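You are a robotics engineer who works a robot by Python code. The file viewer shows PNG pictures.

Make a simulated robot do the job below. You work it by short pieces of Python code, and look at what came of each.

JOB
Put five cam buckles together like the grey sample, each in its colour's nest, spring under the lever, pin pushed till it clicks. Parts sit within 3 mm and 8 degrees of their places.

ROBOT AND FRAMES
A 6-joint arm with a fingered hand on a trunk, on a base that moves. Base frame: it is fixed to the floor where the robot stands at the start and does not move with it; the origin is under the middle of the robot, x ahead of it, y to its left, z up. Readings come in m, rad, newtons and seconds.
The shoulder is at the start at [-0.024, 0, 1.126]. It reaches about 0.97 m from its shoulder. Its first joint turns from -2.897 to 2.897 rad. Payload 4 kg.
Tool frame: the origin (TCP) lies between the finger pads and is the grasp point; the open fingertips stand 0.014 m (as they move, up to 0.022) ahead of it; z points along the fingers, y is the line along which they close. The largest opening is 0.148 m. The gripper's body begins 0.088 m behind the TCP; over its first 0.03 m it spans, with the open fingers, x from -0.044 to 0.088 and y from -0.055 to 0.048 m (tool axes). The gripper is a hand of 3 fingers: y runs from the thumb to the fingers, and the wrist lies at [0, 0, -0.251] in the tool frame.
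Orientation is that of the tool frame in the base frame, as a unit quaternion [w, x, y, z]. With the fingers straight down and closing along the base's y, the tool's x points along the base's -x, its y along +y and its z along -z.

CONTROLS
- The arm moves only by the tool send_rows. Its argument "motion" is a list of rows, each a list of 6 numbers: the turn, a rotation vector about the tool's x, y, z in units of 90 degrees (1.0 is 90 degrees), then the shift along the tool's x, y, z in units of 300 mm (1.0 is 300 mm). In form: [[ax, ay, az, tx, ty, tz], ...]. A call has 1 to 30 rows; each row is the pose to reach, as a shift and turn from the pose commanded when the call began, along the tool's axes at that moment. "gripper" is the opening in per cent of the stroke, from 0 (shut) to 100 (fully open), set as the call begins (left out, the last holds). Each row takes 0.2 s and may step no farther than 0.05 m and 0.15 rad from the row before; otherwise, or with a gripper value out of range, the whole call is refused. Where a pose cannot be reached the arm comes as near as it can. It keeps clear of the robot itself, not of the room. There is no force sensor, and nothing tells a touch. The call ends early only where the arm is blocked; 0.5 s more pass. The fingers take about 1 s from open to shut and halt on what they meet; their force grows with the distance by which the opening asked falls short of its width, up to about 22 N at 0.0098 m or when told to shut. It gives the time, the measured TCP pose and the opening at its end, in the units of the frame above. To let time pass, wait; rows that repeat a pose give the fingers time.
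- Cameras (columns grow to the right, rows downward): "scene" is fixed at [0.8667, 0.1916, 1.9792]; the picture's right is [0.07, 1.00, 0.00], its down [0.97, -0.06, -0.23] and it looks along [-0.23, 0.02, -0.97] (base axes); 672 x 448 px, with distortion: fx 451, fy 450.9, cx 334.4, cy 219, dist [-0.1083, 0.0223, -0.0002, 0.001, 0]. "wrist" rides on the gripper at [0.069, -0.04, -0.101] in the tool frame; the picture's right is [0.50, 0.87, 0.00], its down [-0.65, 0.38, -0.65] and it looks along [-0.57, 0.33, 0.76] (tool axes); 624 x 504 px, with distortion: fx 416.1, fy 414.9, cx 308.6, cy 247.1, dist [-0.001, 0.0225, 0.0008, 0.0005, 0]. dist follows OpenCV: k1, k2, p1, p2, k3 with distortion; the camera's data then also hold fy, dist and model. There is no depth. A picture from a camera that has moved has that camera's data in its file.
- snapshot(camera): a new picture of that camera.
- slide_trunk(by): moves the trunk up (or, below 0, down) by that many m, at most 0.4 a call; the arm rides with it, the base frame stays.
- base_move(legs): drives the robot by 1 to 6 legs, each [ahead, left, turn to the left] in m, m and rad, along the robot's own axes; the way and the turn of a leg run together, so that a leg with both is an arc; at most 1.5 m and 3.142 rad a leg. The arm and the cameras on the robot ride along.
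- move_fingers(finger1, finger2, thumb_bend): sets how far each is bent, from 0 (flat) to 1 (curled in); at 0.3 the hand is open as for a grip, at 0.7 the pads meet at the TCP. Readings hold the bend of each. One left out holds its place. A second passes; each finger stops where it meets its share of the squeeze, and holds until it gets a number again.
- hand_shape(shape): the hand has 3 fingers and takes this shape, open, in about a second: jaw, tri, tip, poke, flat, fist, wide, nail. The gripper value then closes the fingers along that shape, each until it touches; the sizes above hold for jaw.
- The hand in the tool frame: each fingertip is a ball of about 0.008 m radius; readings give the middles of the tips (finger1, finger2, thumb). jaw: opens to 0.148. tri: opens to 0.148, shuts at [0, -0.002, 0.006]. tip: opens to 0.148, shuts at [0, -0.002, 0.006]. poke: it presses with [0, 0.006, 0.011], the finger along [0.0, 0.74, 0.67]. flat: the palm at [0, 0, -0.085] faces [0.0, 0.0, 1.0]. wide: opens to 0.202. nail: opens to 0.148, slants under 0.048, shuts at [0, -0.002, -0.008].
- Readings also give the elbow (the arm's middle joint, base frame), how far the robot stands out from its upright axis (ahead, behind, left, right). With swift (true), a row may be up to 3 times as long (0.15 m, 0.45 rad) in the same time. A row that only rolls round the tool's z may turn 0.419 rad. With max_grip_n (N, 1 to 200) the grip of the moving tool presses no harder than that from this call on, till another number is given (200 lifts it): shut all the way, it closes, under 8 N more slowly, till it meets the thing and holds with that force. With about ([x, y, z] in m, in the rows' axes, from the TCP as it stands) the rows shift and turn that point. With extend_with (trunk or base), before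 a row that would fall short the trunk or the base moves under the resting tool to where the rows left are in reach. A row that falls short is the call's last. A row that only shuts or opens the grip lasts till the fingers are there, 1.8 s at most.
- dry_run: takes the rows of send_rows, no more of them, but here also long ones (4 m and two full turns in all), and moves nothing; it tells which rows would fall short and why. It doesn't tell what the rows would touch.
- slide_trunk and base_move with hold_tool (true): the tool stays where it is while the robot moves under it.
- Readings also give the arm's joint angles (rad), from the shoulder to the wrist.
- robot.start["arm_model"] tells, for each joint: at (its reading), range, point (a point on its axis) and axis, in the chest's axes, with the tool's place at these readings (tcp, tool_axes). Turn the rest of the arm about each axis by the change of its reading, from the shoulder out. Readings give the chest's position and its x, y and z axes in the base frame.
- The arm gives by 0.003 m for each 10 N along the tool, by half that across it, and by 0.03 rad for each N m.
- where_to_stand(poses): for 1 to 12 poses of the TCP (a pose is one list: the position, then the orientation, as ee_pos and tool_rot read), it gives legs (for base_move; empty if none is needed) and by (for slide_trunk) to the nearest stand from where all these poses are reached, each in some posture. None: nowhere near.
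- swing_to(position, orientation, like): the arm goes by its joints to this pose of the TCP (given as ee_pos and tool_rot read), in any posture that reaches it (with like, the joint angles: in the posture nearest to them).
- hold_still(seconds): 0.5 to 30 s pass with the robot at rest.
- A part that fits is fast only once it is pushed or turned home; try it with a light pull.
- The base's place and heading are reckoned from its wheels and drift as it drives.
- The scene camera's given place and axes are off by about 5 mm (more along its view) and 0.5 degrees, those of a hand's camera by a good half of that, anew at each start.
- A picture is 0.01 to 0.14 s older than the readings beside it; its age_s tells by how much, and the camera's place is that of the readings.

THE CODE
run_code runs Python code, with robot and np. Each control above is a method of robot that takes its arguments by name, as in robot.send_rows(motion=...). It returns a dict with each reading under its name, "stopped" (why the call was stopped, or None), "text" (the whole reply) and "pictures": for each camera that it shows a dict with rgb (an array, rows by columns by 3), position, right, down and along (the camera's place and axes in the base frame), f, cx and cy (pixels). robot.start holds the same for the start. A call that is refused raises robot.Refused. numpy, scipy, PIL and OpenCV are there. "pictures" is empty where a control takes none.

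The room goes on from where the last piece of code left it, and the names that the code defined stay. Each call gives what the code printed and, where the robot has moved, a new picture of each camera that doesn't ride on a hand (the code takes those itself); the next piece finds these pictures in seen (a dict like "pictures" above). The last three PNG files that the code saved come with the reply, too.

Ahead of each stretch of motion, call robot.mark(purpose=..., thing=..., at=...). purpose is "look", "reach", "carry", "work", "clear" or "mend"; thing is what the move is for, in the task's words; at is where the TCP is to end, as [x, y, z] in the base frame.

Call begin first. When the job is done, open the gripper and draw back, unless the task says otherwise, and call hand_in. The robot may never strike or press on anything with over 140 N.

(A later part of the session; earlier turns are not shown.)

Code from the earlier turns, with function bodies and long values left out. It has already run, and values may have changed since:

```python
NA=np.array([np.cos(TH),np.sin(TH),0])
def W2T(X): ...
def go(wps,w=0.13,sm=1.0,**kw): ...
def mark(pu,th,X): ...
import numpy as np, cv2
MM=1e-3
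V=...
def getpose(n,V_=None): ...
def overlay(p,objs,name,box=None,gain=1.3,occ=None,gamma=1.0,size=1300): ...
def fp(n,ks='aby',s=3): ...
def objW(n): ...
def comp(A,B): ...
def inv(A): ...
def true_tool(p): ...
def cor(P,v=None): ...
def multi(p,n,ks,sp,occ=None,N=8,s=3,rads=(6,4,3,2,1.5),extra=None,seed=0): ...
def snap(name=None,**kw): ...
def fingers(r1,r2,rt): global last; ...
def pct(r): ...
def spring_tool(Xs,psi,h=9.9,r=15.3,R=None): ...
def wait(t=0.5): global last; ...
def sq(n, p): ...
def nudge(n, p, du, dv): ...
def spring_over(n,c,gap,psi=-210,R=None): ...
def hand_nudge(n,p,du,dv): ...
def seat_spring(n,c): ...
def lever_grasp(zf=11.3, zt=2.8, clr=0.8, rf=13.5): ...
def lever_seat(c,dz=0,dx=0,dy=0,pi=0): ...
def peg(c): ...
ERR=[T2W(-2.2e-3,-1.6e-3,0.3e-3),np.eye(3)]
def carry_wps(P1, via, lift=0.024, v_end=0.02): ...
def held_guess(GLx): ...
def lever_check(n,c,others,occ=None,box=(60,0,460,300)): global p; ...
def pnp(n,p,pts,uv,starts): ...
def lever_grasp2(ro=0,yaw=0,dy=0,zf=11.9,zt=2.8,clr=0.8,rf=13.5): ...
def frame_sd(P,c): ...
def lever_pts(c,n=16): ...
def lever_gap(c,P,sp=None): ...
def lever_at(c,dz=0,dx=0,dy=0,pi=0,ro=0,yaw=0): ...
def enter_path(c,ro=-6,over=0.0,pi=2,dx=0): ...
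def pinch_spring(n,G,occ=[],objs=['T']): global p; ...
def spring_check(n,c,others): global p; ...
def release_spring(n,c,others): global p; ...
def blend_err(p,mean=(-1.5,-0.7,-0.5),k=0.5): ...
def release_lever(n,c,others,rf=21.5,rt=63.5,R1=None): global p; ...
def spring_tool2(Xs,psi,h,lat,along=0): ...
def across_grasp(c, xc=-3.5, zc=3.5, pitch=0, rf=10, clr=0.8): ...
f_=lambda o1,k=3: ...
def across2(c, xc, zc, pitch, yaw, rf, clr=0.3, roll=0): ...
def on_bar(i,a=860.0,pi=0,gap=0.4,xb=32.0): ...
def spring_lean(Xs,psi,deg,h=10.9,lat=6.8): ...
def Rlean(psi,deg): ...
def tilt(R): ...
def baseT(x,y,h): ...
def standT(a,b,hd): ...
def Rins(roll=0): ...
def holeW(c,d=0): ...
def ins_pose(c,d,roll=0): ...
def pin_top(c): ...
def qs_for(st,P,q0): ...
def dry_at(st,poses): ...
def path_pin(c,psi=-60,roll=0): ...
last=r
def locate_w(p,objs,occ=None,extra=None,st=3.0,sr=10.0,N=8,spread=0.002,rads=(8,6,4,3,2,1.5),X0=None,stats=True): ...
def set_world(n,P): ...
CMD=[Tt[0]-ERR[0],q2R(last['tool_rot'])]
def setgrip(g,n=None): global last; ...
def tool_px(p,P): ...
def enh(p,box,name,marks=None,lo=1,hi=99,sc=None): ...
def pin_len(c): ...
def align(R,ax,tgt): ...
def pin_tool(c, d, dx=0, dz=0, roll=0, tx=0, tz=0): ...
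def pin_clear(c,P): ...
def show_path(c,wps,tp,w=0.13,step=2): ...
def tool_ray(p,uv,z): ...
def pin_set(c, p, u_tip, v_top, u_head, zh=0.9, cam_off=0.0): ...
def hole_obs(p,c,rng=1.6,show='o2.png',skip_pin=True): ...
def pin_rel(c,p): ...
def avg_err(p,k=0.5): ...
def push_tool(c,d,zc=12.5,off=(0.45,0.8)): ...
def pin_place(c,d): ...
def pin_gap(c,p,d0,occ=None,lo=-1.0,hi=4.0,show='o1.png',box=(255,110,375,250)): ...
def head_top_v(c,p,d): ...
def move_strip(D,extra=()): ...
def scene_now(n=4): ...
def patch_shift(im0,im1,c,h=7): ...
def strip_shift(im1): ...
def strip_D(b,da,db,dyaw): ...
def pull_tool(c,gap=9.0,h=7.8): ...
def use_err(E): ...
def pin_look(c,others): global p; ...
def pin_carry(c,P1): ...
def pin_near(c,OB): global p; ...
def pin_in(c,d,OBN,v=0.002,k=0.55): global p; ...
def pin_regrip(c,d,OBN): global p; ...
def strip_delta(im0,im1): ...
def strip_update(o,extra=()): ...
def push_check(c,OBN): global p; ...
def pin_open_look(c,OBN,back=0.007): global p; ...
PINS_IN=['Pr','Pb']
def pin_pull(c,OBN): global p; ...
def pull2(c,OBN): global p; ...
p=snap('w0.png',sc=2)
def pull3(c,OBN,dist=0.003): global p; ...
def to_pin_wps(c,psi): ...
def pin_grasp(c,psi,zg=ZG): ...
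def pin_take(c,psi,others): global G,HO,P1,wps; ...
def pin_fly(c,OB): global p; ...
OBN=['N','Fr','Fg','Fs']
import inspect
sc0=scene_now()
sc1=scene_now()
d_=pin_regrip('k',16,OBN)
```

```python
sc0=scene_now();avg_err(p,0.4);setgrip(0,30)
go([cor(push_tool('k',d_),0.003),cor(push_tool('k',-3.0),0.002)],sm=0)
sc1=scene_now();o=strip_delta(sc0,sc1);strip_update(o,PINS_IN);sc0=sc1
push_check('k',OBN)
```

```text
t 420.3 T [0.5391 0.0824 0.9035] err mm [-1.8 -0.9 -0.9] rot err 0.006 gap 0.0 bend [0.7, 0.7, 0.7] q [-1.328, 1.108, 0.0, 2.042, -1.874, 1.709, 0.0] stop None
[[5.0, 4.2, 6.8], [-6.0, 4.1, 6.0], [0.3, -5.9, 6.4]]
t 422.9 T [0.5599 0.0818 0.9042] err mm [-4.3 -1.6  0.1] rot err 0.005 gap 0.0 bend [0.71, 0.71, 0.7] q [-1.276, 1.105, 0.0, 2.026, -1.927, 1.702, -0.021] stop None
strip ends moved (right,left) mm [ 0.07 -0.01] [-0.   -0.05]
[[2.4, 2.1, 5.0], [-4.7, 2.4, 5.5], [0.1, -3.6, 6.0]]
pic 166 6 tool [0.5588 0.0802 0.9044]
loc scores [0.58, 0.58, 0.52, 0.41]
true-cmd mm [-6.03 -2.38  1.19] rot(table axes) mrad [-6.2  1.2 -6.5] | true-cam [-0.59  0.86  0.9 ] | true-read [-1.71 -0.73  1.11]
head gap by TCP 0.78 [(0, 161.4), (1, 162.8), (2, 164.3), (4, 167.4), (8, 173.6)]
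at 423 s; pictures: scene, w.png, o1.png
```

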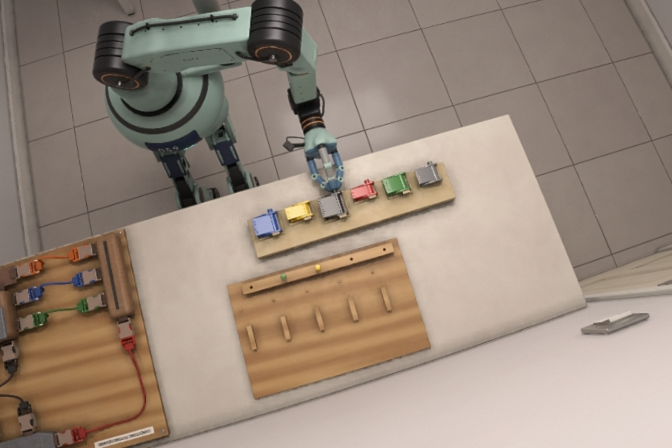

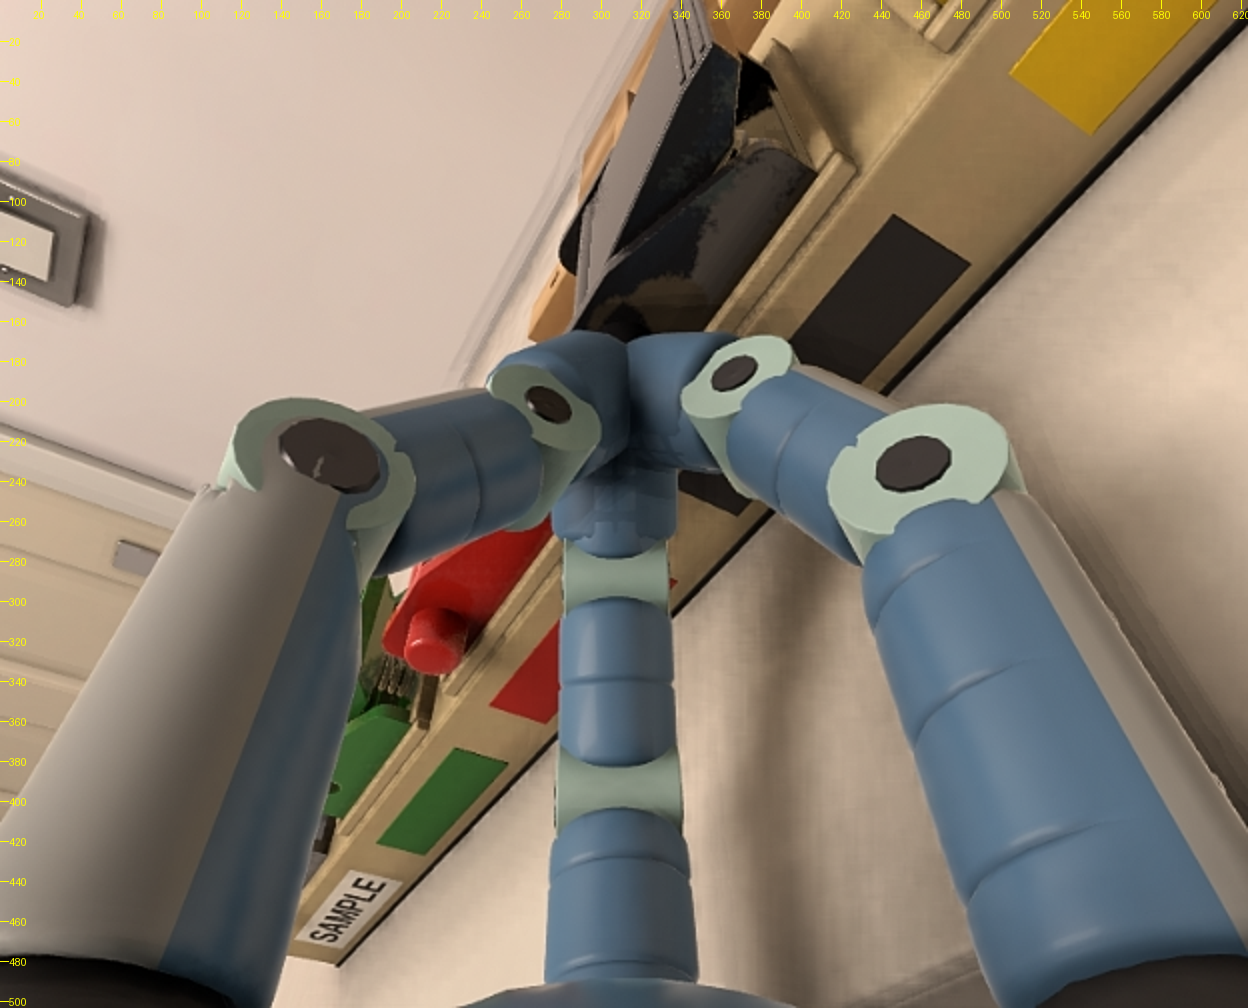

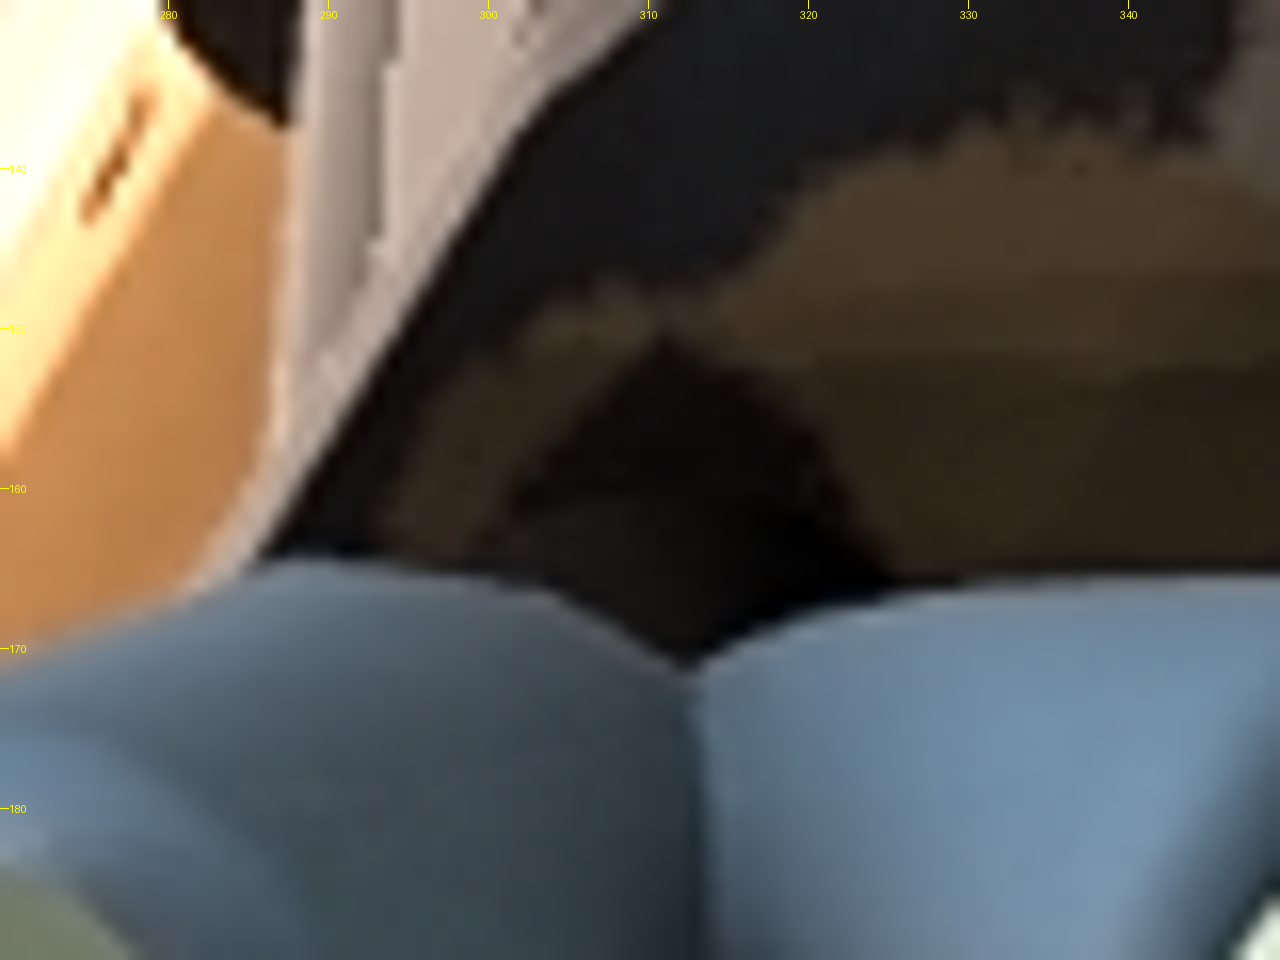

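```python
go([(CMD[0]+NA*0.0017,CMD[1],0.001)],sm=0)
sc1=scene_now();o=strip_delta(sc0,sc1);strip_update(o,PINS_IN);sc0=sc1
push_check('k',OBN)
```

```text
t 423.5 T [0.56   0.0819 0.9042] err mm [-5.9 -1.6  0.1] rot err 0.0063 gap 0.0 bend [0.71, 0.71, 0.7] q [-1.274, 1.105, 0.0, 2.026, -1.929, 1.702, -0.021] stop None
strip ends moved (right,left) mm [ 0.01 -0.06] [0.01 0.04]
[[2.4, 2.1, 5.0], [-4.7, 2.4, 5.5], [0.1, -3.6, 6.0]]
pic 167 6 tool [0.5589 0.0802 0.9044]
loc scores [0.59, 0.55, 0.53, 0.42]
true-cmd mm [-7.61 -2.31  1.22] rot(table axes) mrad [-6.5  0.9 -6.1] | true-cam [-0.57  0.93  0.89] | true-read [-1.71 -0.74  1.14]
head gap by TCP 0.67 [(0, 161.4), (1, 162.9), (2, 164.4), (4, 167.4), (8, 173.7)]
at 424 s; pictures: scene, w.png, o1.png
```

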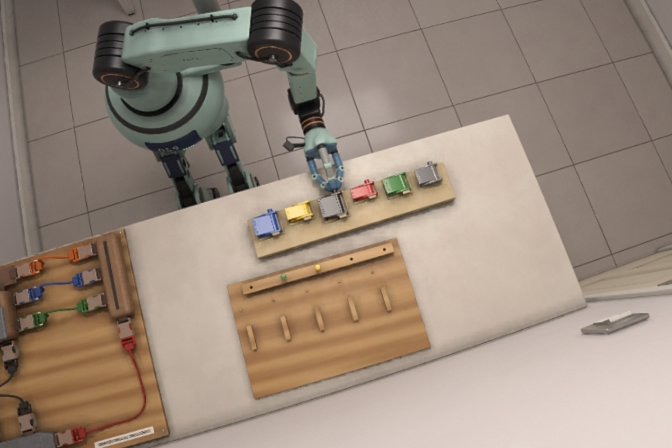

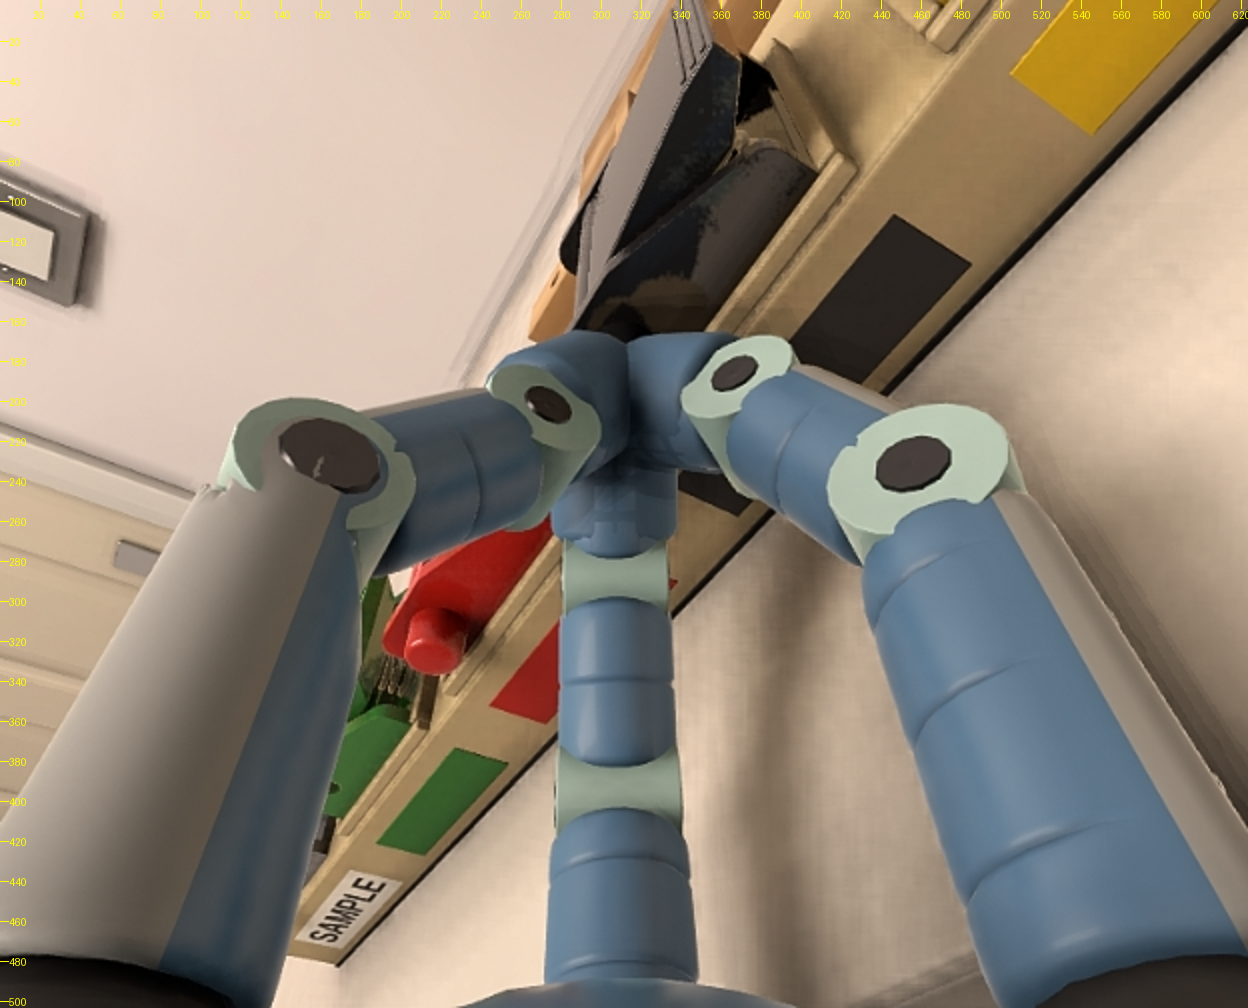

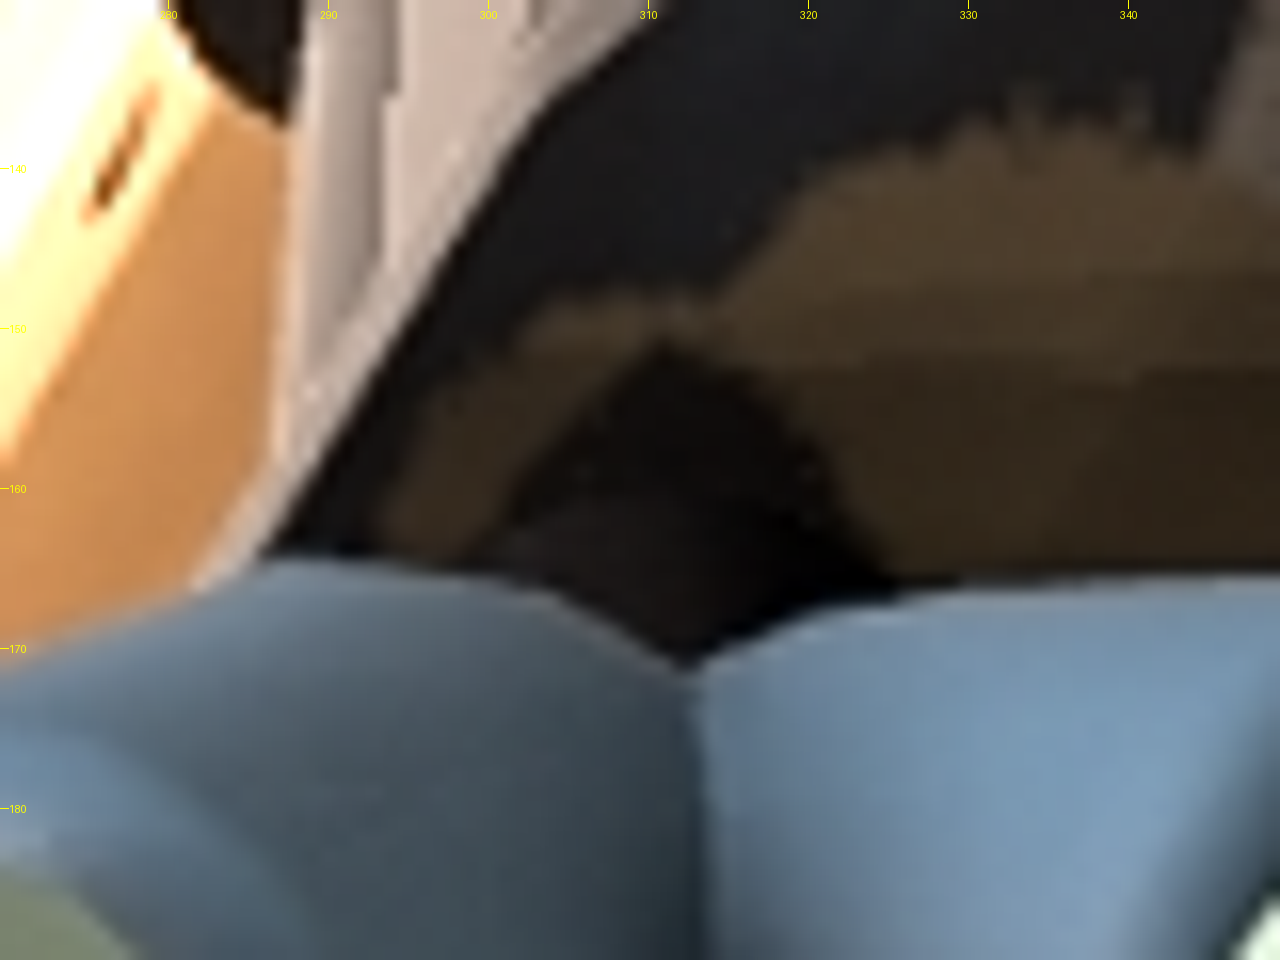

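```python
pin_open_look('k',OBN,back=0.008)
```

```text
t 424.6 T [0.5567 0.0817 0.9034] err mm [-1.2 -1.8 -0.7] rot err 0.005 gap 0.0225 bend [0.64, 0.64, 0.64] q [-1.285, 1.107, 0.0, 2.028, -1.92, 1.703, -0.016] stop None
pic 168 6 tool [0.5571 0.0816 0.905 ]
loc scores [0.57, 0.56, 0.55, 0.54, 0.4]
true-cmd mm [-2.59 -1.63  0.92] rot(table axes) mrad [-5.   1.4 -4.7] | true-cam [-1.77  0.25  0.04] | true-read [-1.35  0.17  1.64]
at 425 s; pictures: scene, w.png, o1.png, o2.png
```

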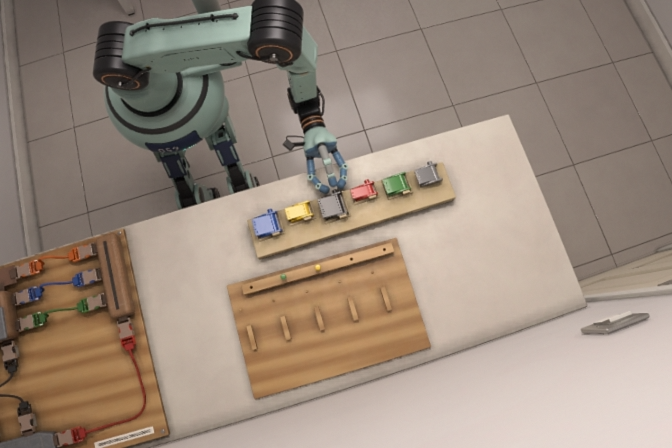

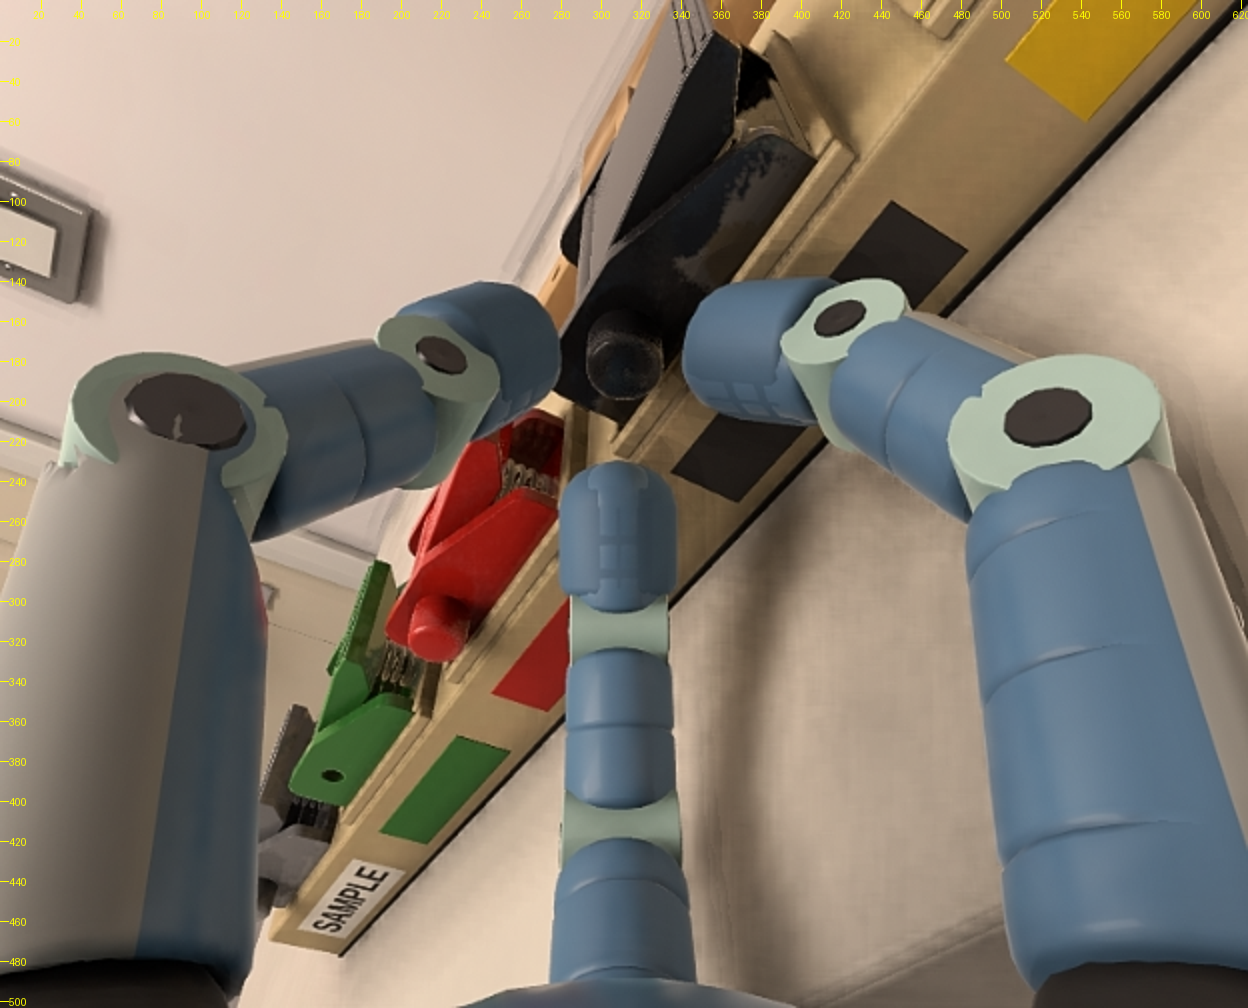

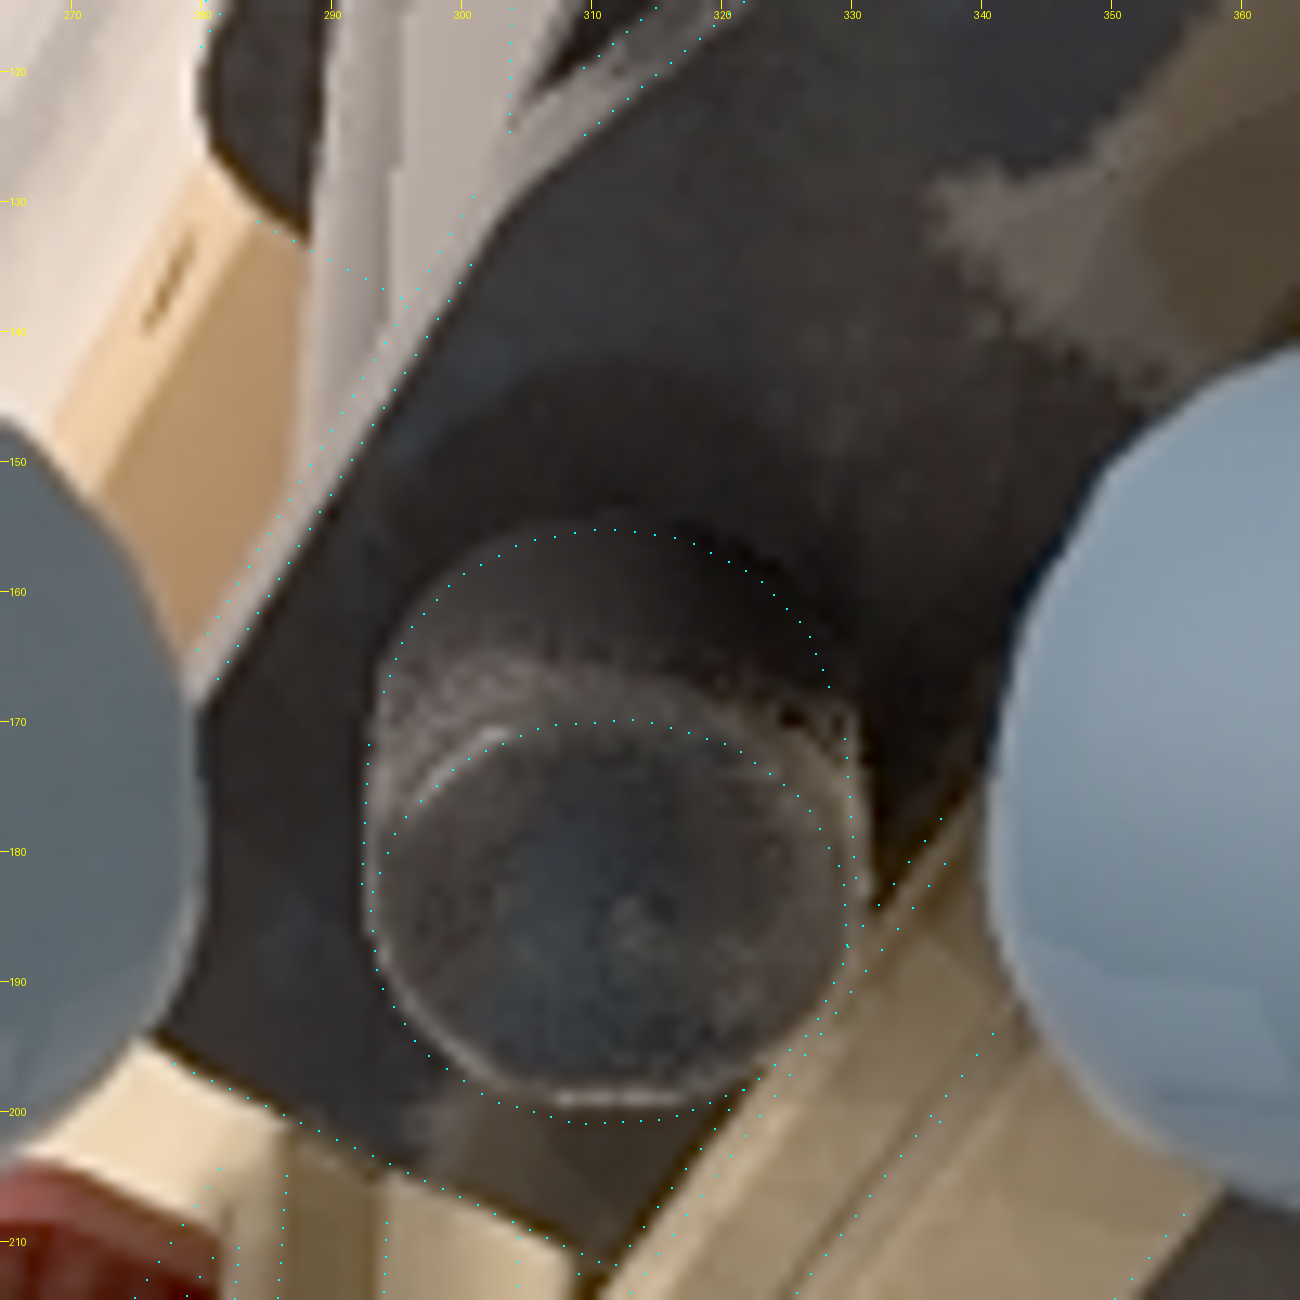

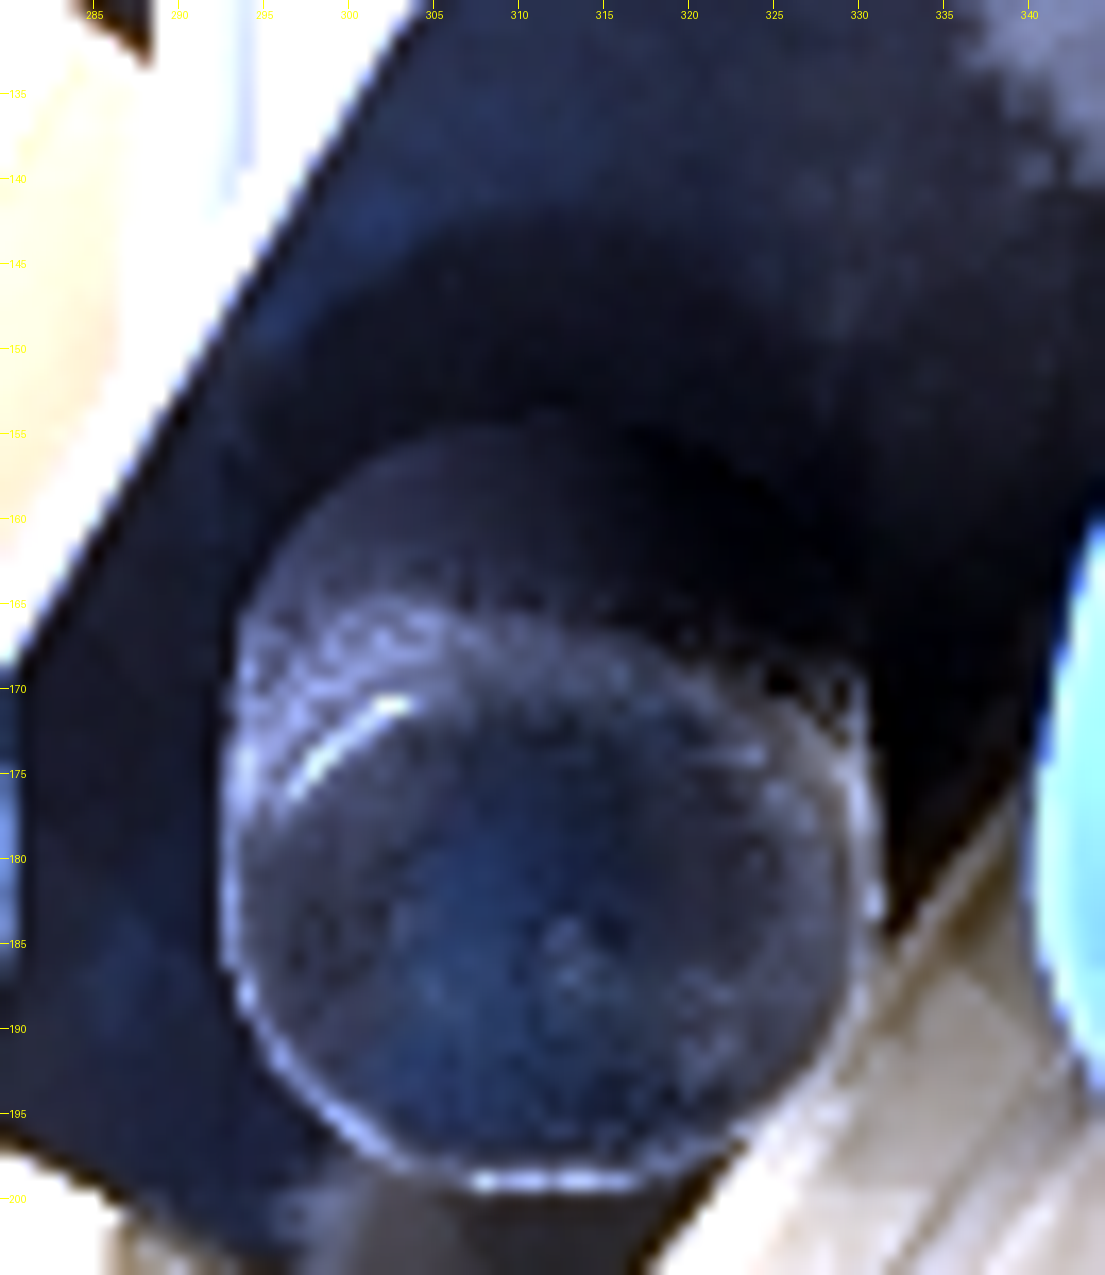

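```python
PINS_IN.append('Pk')
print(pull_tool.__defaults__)
pull_tool.__defaults__=(7.7,7.6)
def pull2(c,OBN,dist=0.004):
    global p
    f0=getpose('F'+c).copy()
    fingers(8,8,None)
    go([(CMD[0]-NA*dist,CMD[1],0.001)],sm=0)
    print((np.array(last['fingertips'])/MM).round(1).tolist())
    p=snap('w.png',sc=2)
    locate_w(p,OBN,['P'+c,'F'+c,'L'+c],st=2,sr=4,N=4,spread=0.001,X0=CMD[0]+ERR[0],stats=False)
    F0=objW('F'+c)
    multi(p,'F'+c,'abzyr',[.8,.3,.3,.5,1],occ=['P'+c,'L'+c,'N'],N=6,s=1.5,rads=(4,3,2,1.5));print('frame moved',(getpose('F'+c)-f0).round(2))
    set_world('L'+c,comp(comp(objW('F'+c),inv(F0)),objW('L'+c)))
    pin_place(c,0)
    overlay(p,['F'+c,'N','P'+c,'L'+c],'o1.png',box=(270,90,450,260),gamma=0.65,gain=1.1)
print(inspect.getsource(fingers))
Pp=pull_tool('k');print((W2T(Pp[0])/MM).round(1),(W2T(true_tool(p)[0])/MM).round(1), ERR[0]/MM)
avg_err(p,0.4);print(ERR[0]/MM)
pin_pull('k',OBN)
```

```text
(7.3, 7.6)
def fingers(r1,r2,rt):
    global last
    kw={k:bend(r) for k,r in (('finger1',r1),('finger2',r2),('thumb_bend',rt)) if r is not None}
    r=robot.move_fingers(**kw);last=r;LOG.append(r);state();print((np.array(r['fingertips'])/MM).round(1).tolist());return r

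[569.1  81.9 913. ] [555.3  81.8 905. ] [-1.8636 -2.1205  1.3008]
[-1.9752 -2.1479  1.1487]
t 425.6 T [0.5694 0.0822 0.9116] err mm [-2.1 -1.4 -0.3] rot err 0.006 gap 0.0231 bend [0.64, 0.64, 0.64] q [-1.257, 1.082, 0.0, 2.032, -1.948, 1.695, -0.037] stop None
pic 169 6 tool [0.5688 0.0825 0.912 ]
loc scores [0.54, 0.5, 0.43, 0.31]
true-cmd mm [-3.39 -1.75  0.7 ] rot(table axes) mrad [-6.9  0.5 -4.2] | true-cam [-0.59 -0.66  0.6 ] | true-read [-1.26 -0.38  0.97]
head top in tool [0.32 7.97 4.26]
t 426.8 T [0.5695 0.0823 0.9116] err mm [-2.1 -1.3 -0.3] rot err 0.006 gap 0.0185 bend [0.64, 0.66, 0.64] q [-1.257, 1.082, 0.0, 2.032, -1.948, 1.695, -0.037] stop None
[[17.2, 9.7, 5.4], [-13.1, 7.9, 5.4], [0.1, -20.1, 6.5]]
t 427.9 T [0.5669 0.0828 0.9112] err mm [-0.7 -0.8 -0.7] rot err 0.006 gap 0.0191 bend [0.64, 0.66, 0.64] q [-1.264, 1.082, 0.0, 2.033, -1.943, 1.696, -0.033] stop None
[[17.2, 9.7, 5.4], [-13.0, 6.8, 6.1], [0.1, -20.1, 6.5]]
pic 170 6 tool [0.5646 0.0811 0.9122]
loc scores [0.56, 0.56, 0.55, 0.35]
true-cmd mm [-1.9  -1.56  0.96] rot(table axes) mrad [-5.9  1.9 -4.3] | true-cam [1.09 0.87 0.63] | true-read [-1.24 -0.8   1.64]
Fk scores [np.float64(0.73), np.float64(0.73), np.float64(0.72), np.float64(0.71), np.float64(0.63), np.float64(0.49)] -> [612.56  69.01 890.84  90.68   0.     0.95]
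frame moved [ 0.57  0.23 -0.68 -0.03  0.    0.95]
at 428 s; pictures: scene, w0.png, w.png, o1.png
```

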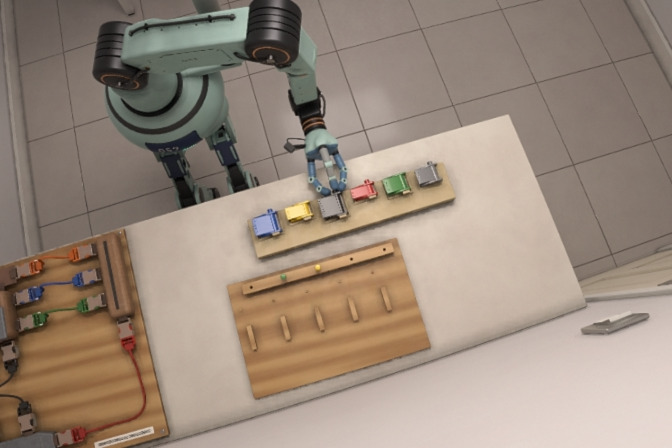

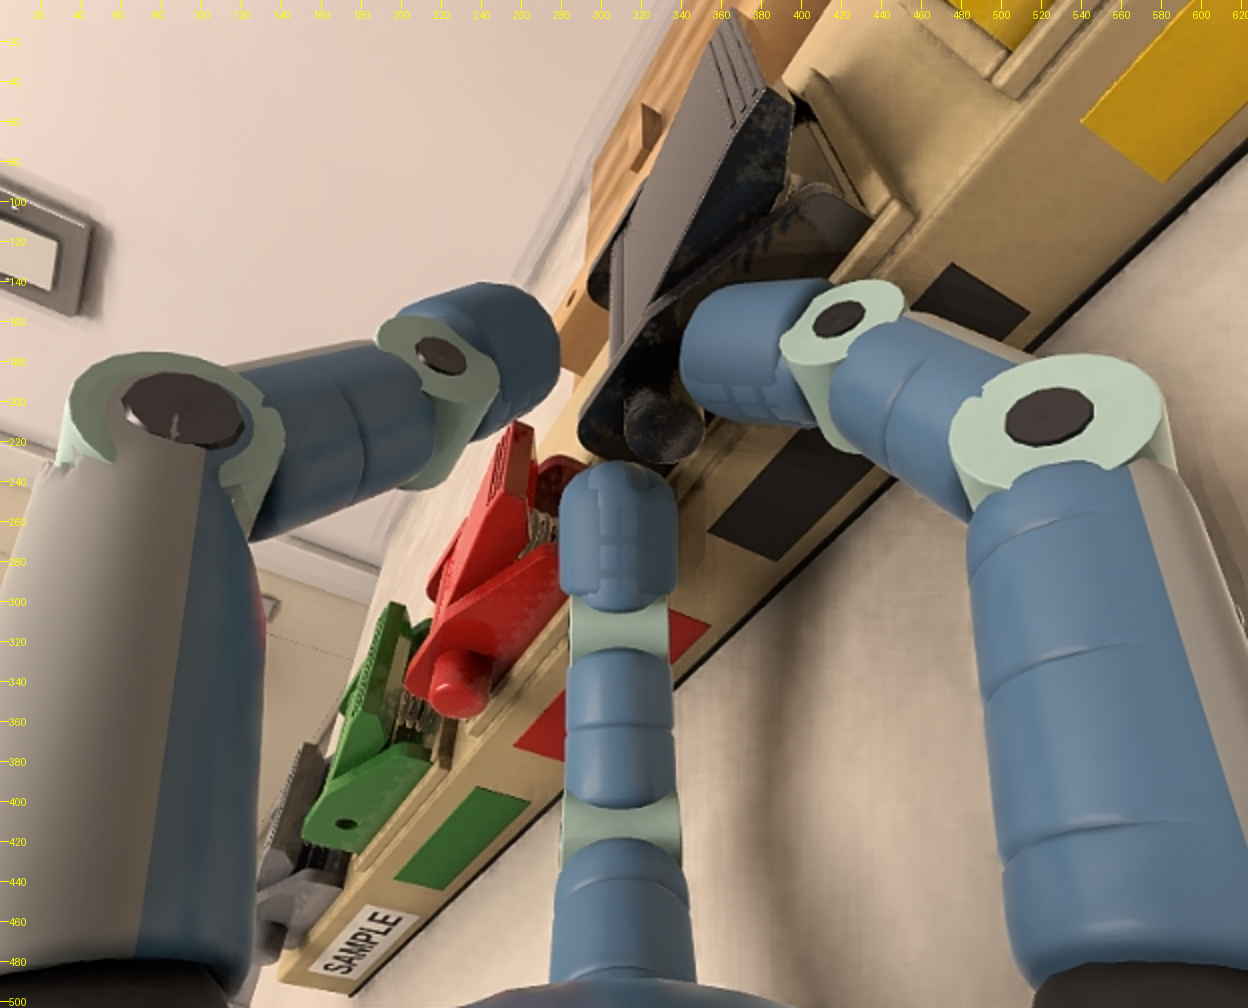

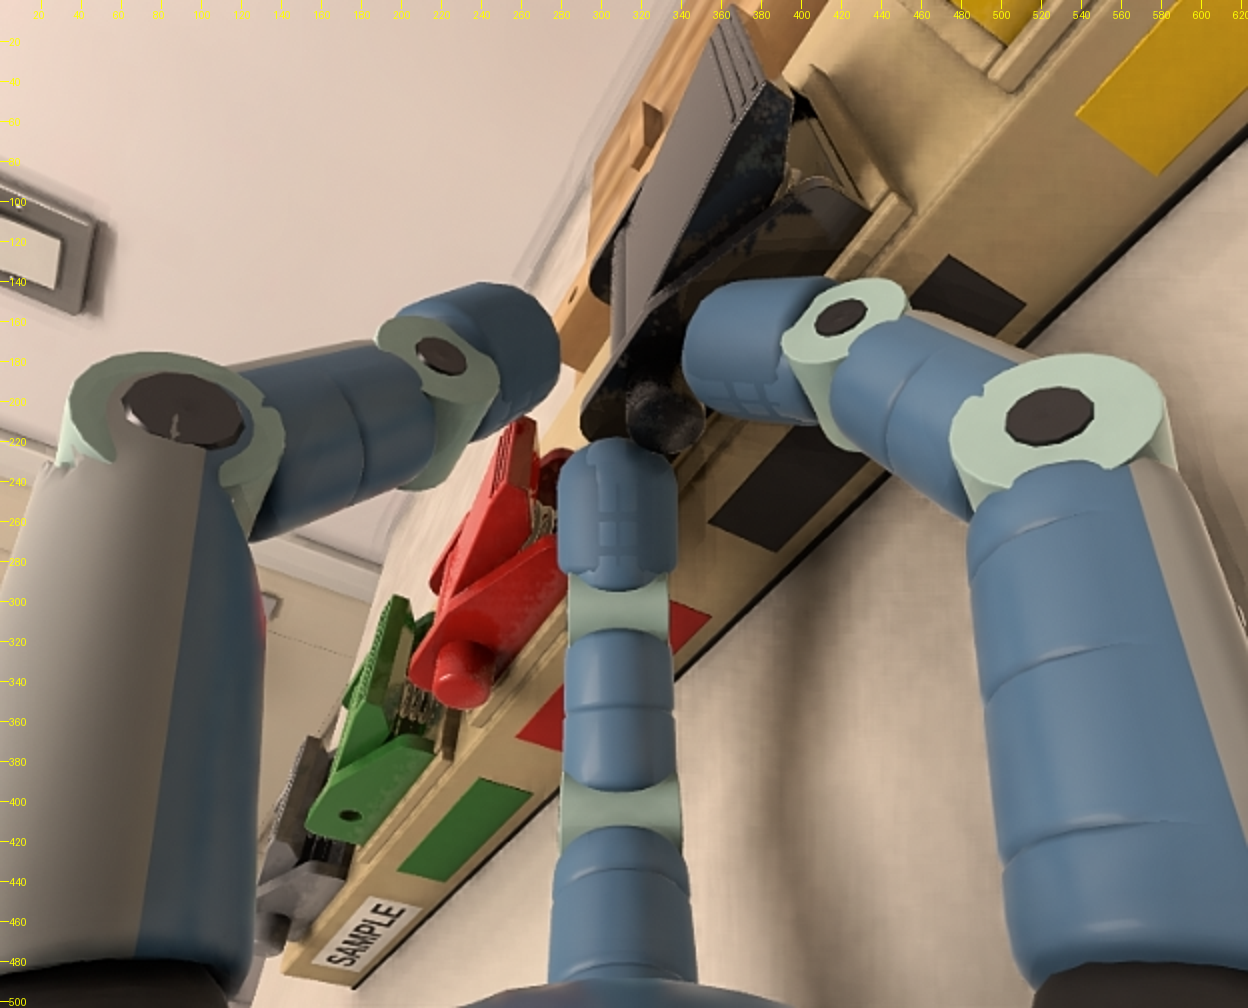

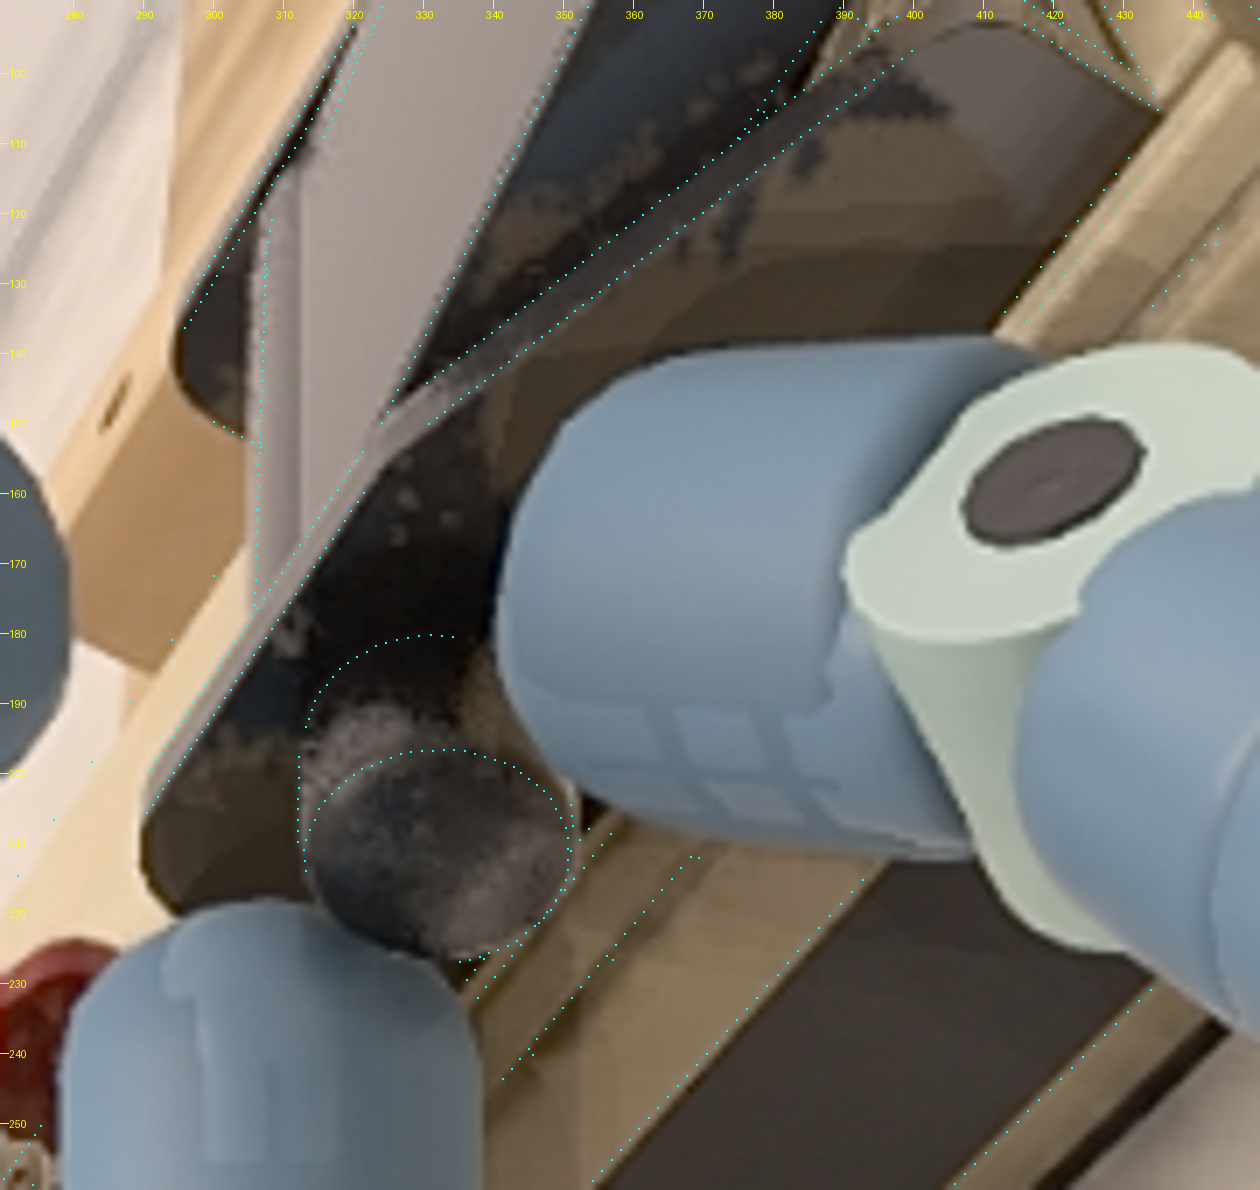

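```python
for k,v_ in (('z',891.52),('r',0.0)): V['Fk.'+k]=v_ if ('Fk.'+k) in V else None
print({k:v for k,v in V.items() if k.startswith('Fk')})
locate_w(p,OBN+['Fk'],['Pk','Lk'],st=2,sr=4,N=6,spread=0.001,X0=CMD[0]+ERR[0],stats=False,extra=fp('Fk','aby',0.5))
pin_place('k',0)
print((comp(inv(true_tool(p)),objW('Pk'))[0]/MM).round(2), getpose('Fk').round(2))
overlay(p,['Fk','N','Pk'],'o1.png',box=(270,90,450,260),gamma=0.65,gain=1.1)
```

```text
{'Fk.a': 612.5606375162942, 'Fk.b': 69.00604290633265, 'Fk.z': 891.52, 'Fk.y': 90.68183742721465, 'Fk.p': 0.0, 'Fk.r': 0.0, 'Fk0.a': 962.2349128658599, 'Fk0.b': -95.7612893883278, 'Fk0.z': 0.0, 'Fk0.y': -83.8511196054774, 'Fk0.p': 0.0, 'Fk0.r': 0.0, 'Fk0.on': 'T'}
loc scores [0.59, 0.59, 0.58, 0.56, 0.51, 0.36]
true-cmd mm [-2.09 -1.58  1.  ] rot(table axes) mrad [-6.4 -1.  -5. ] | true-cam [0.9  0.85 0.66] | true-read [-1.43 -0.82  1.67]
[0.36 8.28 7.29] [612.29  68.79 891.52  90.5    0.     0.  ]
at 428 s; pictures: o1.png
```

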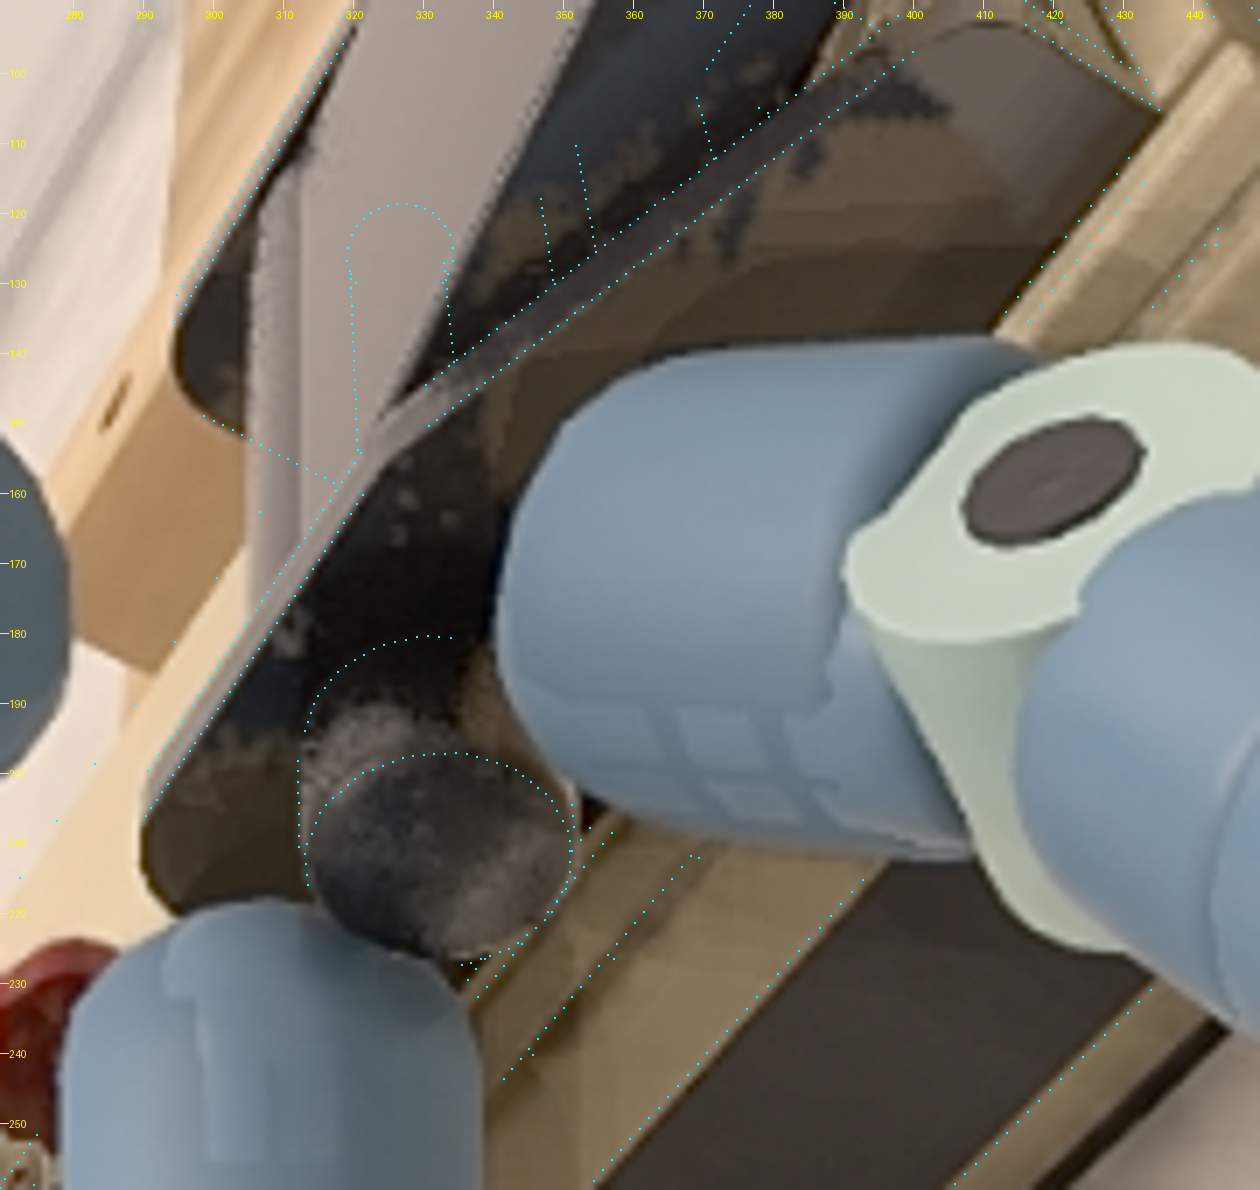

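```python
mark('mend','black pin',CMD[0]+NA*0.0024)
go([(CMD[0]+NA*0.0024,CMD[1],0.0012)],sm=0,gripper=pct(18.5),max_grip_n=9)
print((np.array(last['fingertips'])/MM).round(1).tolist())
fingers(8,8,None)
p=snap('w.png',sc=2)
locate_w(p,OBN+['Fk'],['Pk','Lk'],st=2,sr=4,N=4,spread=0.001,X0=CMD[0]+ERR[0],stats=False)
print((comp(inv(true_tool(p)),objW('Pk'))[0]/MM).round(2))
```

```text
t 428.5 T [0.5695 0.0821 0.9093] err mm [-0.5 -1.5 -2.6] rot err 0.006 gap 0.0207 bend [0.64, 0.64, 0.64] q [-1.258, 1.082, 0.0, 2.033, -1.946, 1.696, -0.035] stop None
[[15.9, 9.1, 5.4], [-16.5, 8.9, 6.6], [0.3, -19.2, 5.5]]
t 429.8 T [0.5677 0.0816 0.9104] err mm [-2.2 -2.  -1.5] rot err 0.006 gap 0.0139 bend [0.66, 0.66, 0.64] q [-1.262, 1.082, 0.0, 2.035, -1.944, 1.696, -0.033] stop None
[[13.8, 7.1, 7.9], [-14.4, 6.9, 7.6], [0.3, -19.2, 5.5]]
pic 171 6 tool [0.5648 0.0807 0.912 ]
loc scores [0.59, 0.51, 0.39, 0.36]
true-cmd mm [-4.13 -2.05  0.78] rot(table axes) mrad [-6.7 -0.  -3.9] | true-cam [1.04 0.81 0.65] | true-read [-1.91 -0.07  2.25]
[-0.11  8.06  6.95]
at 430 s; pictures: scene, w.png
```

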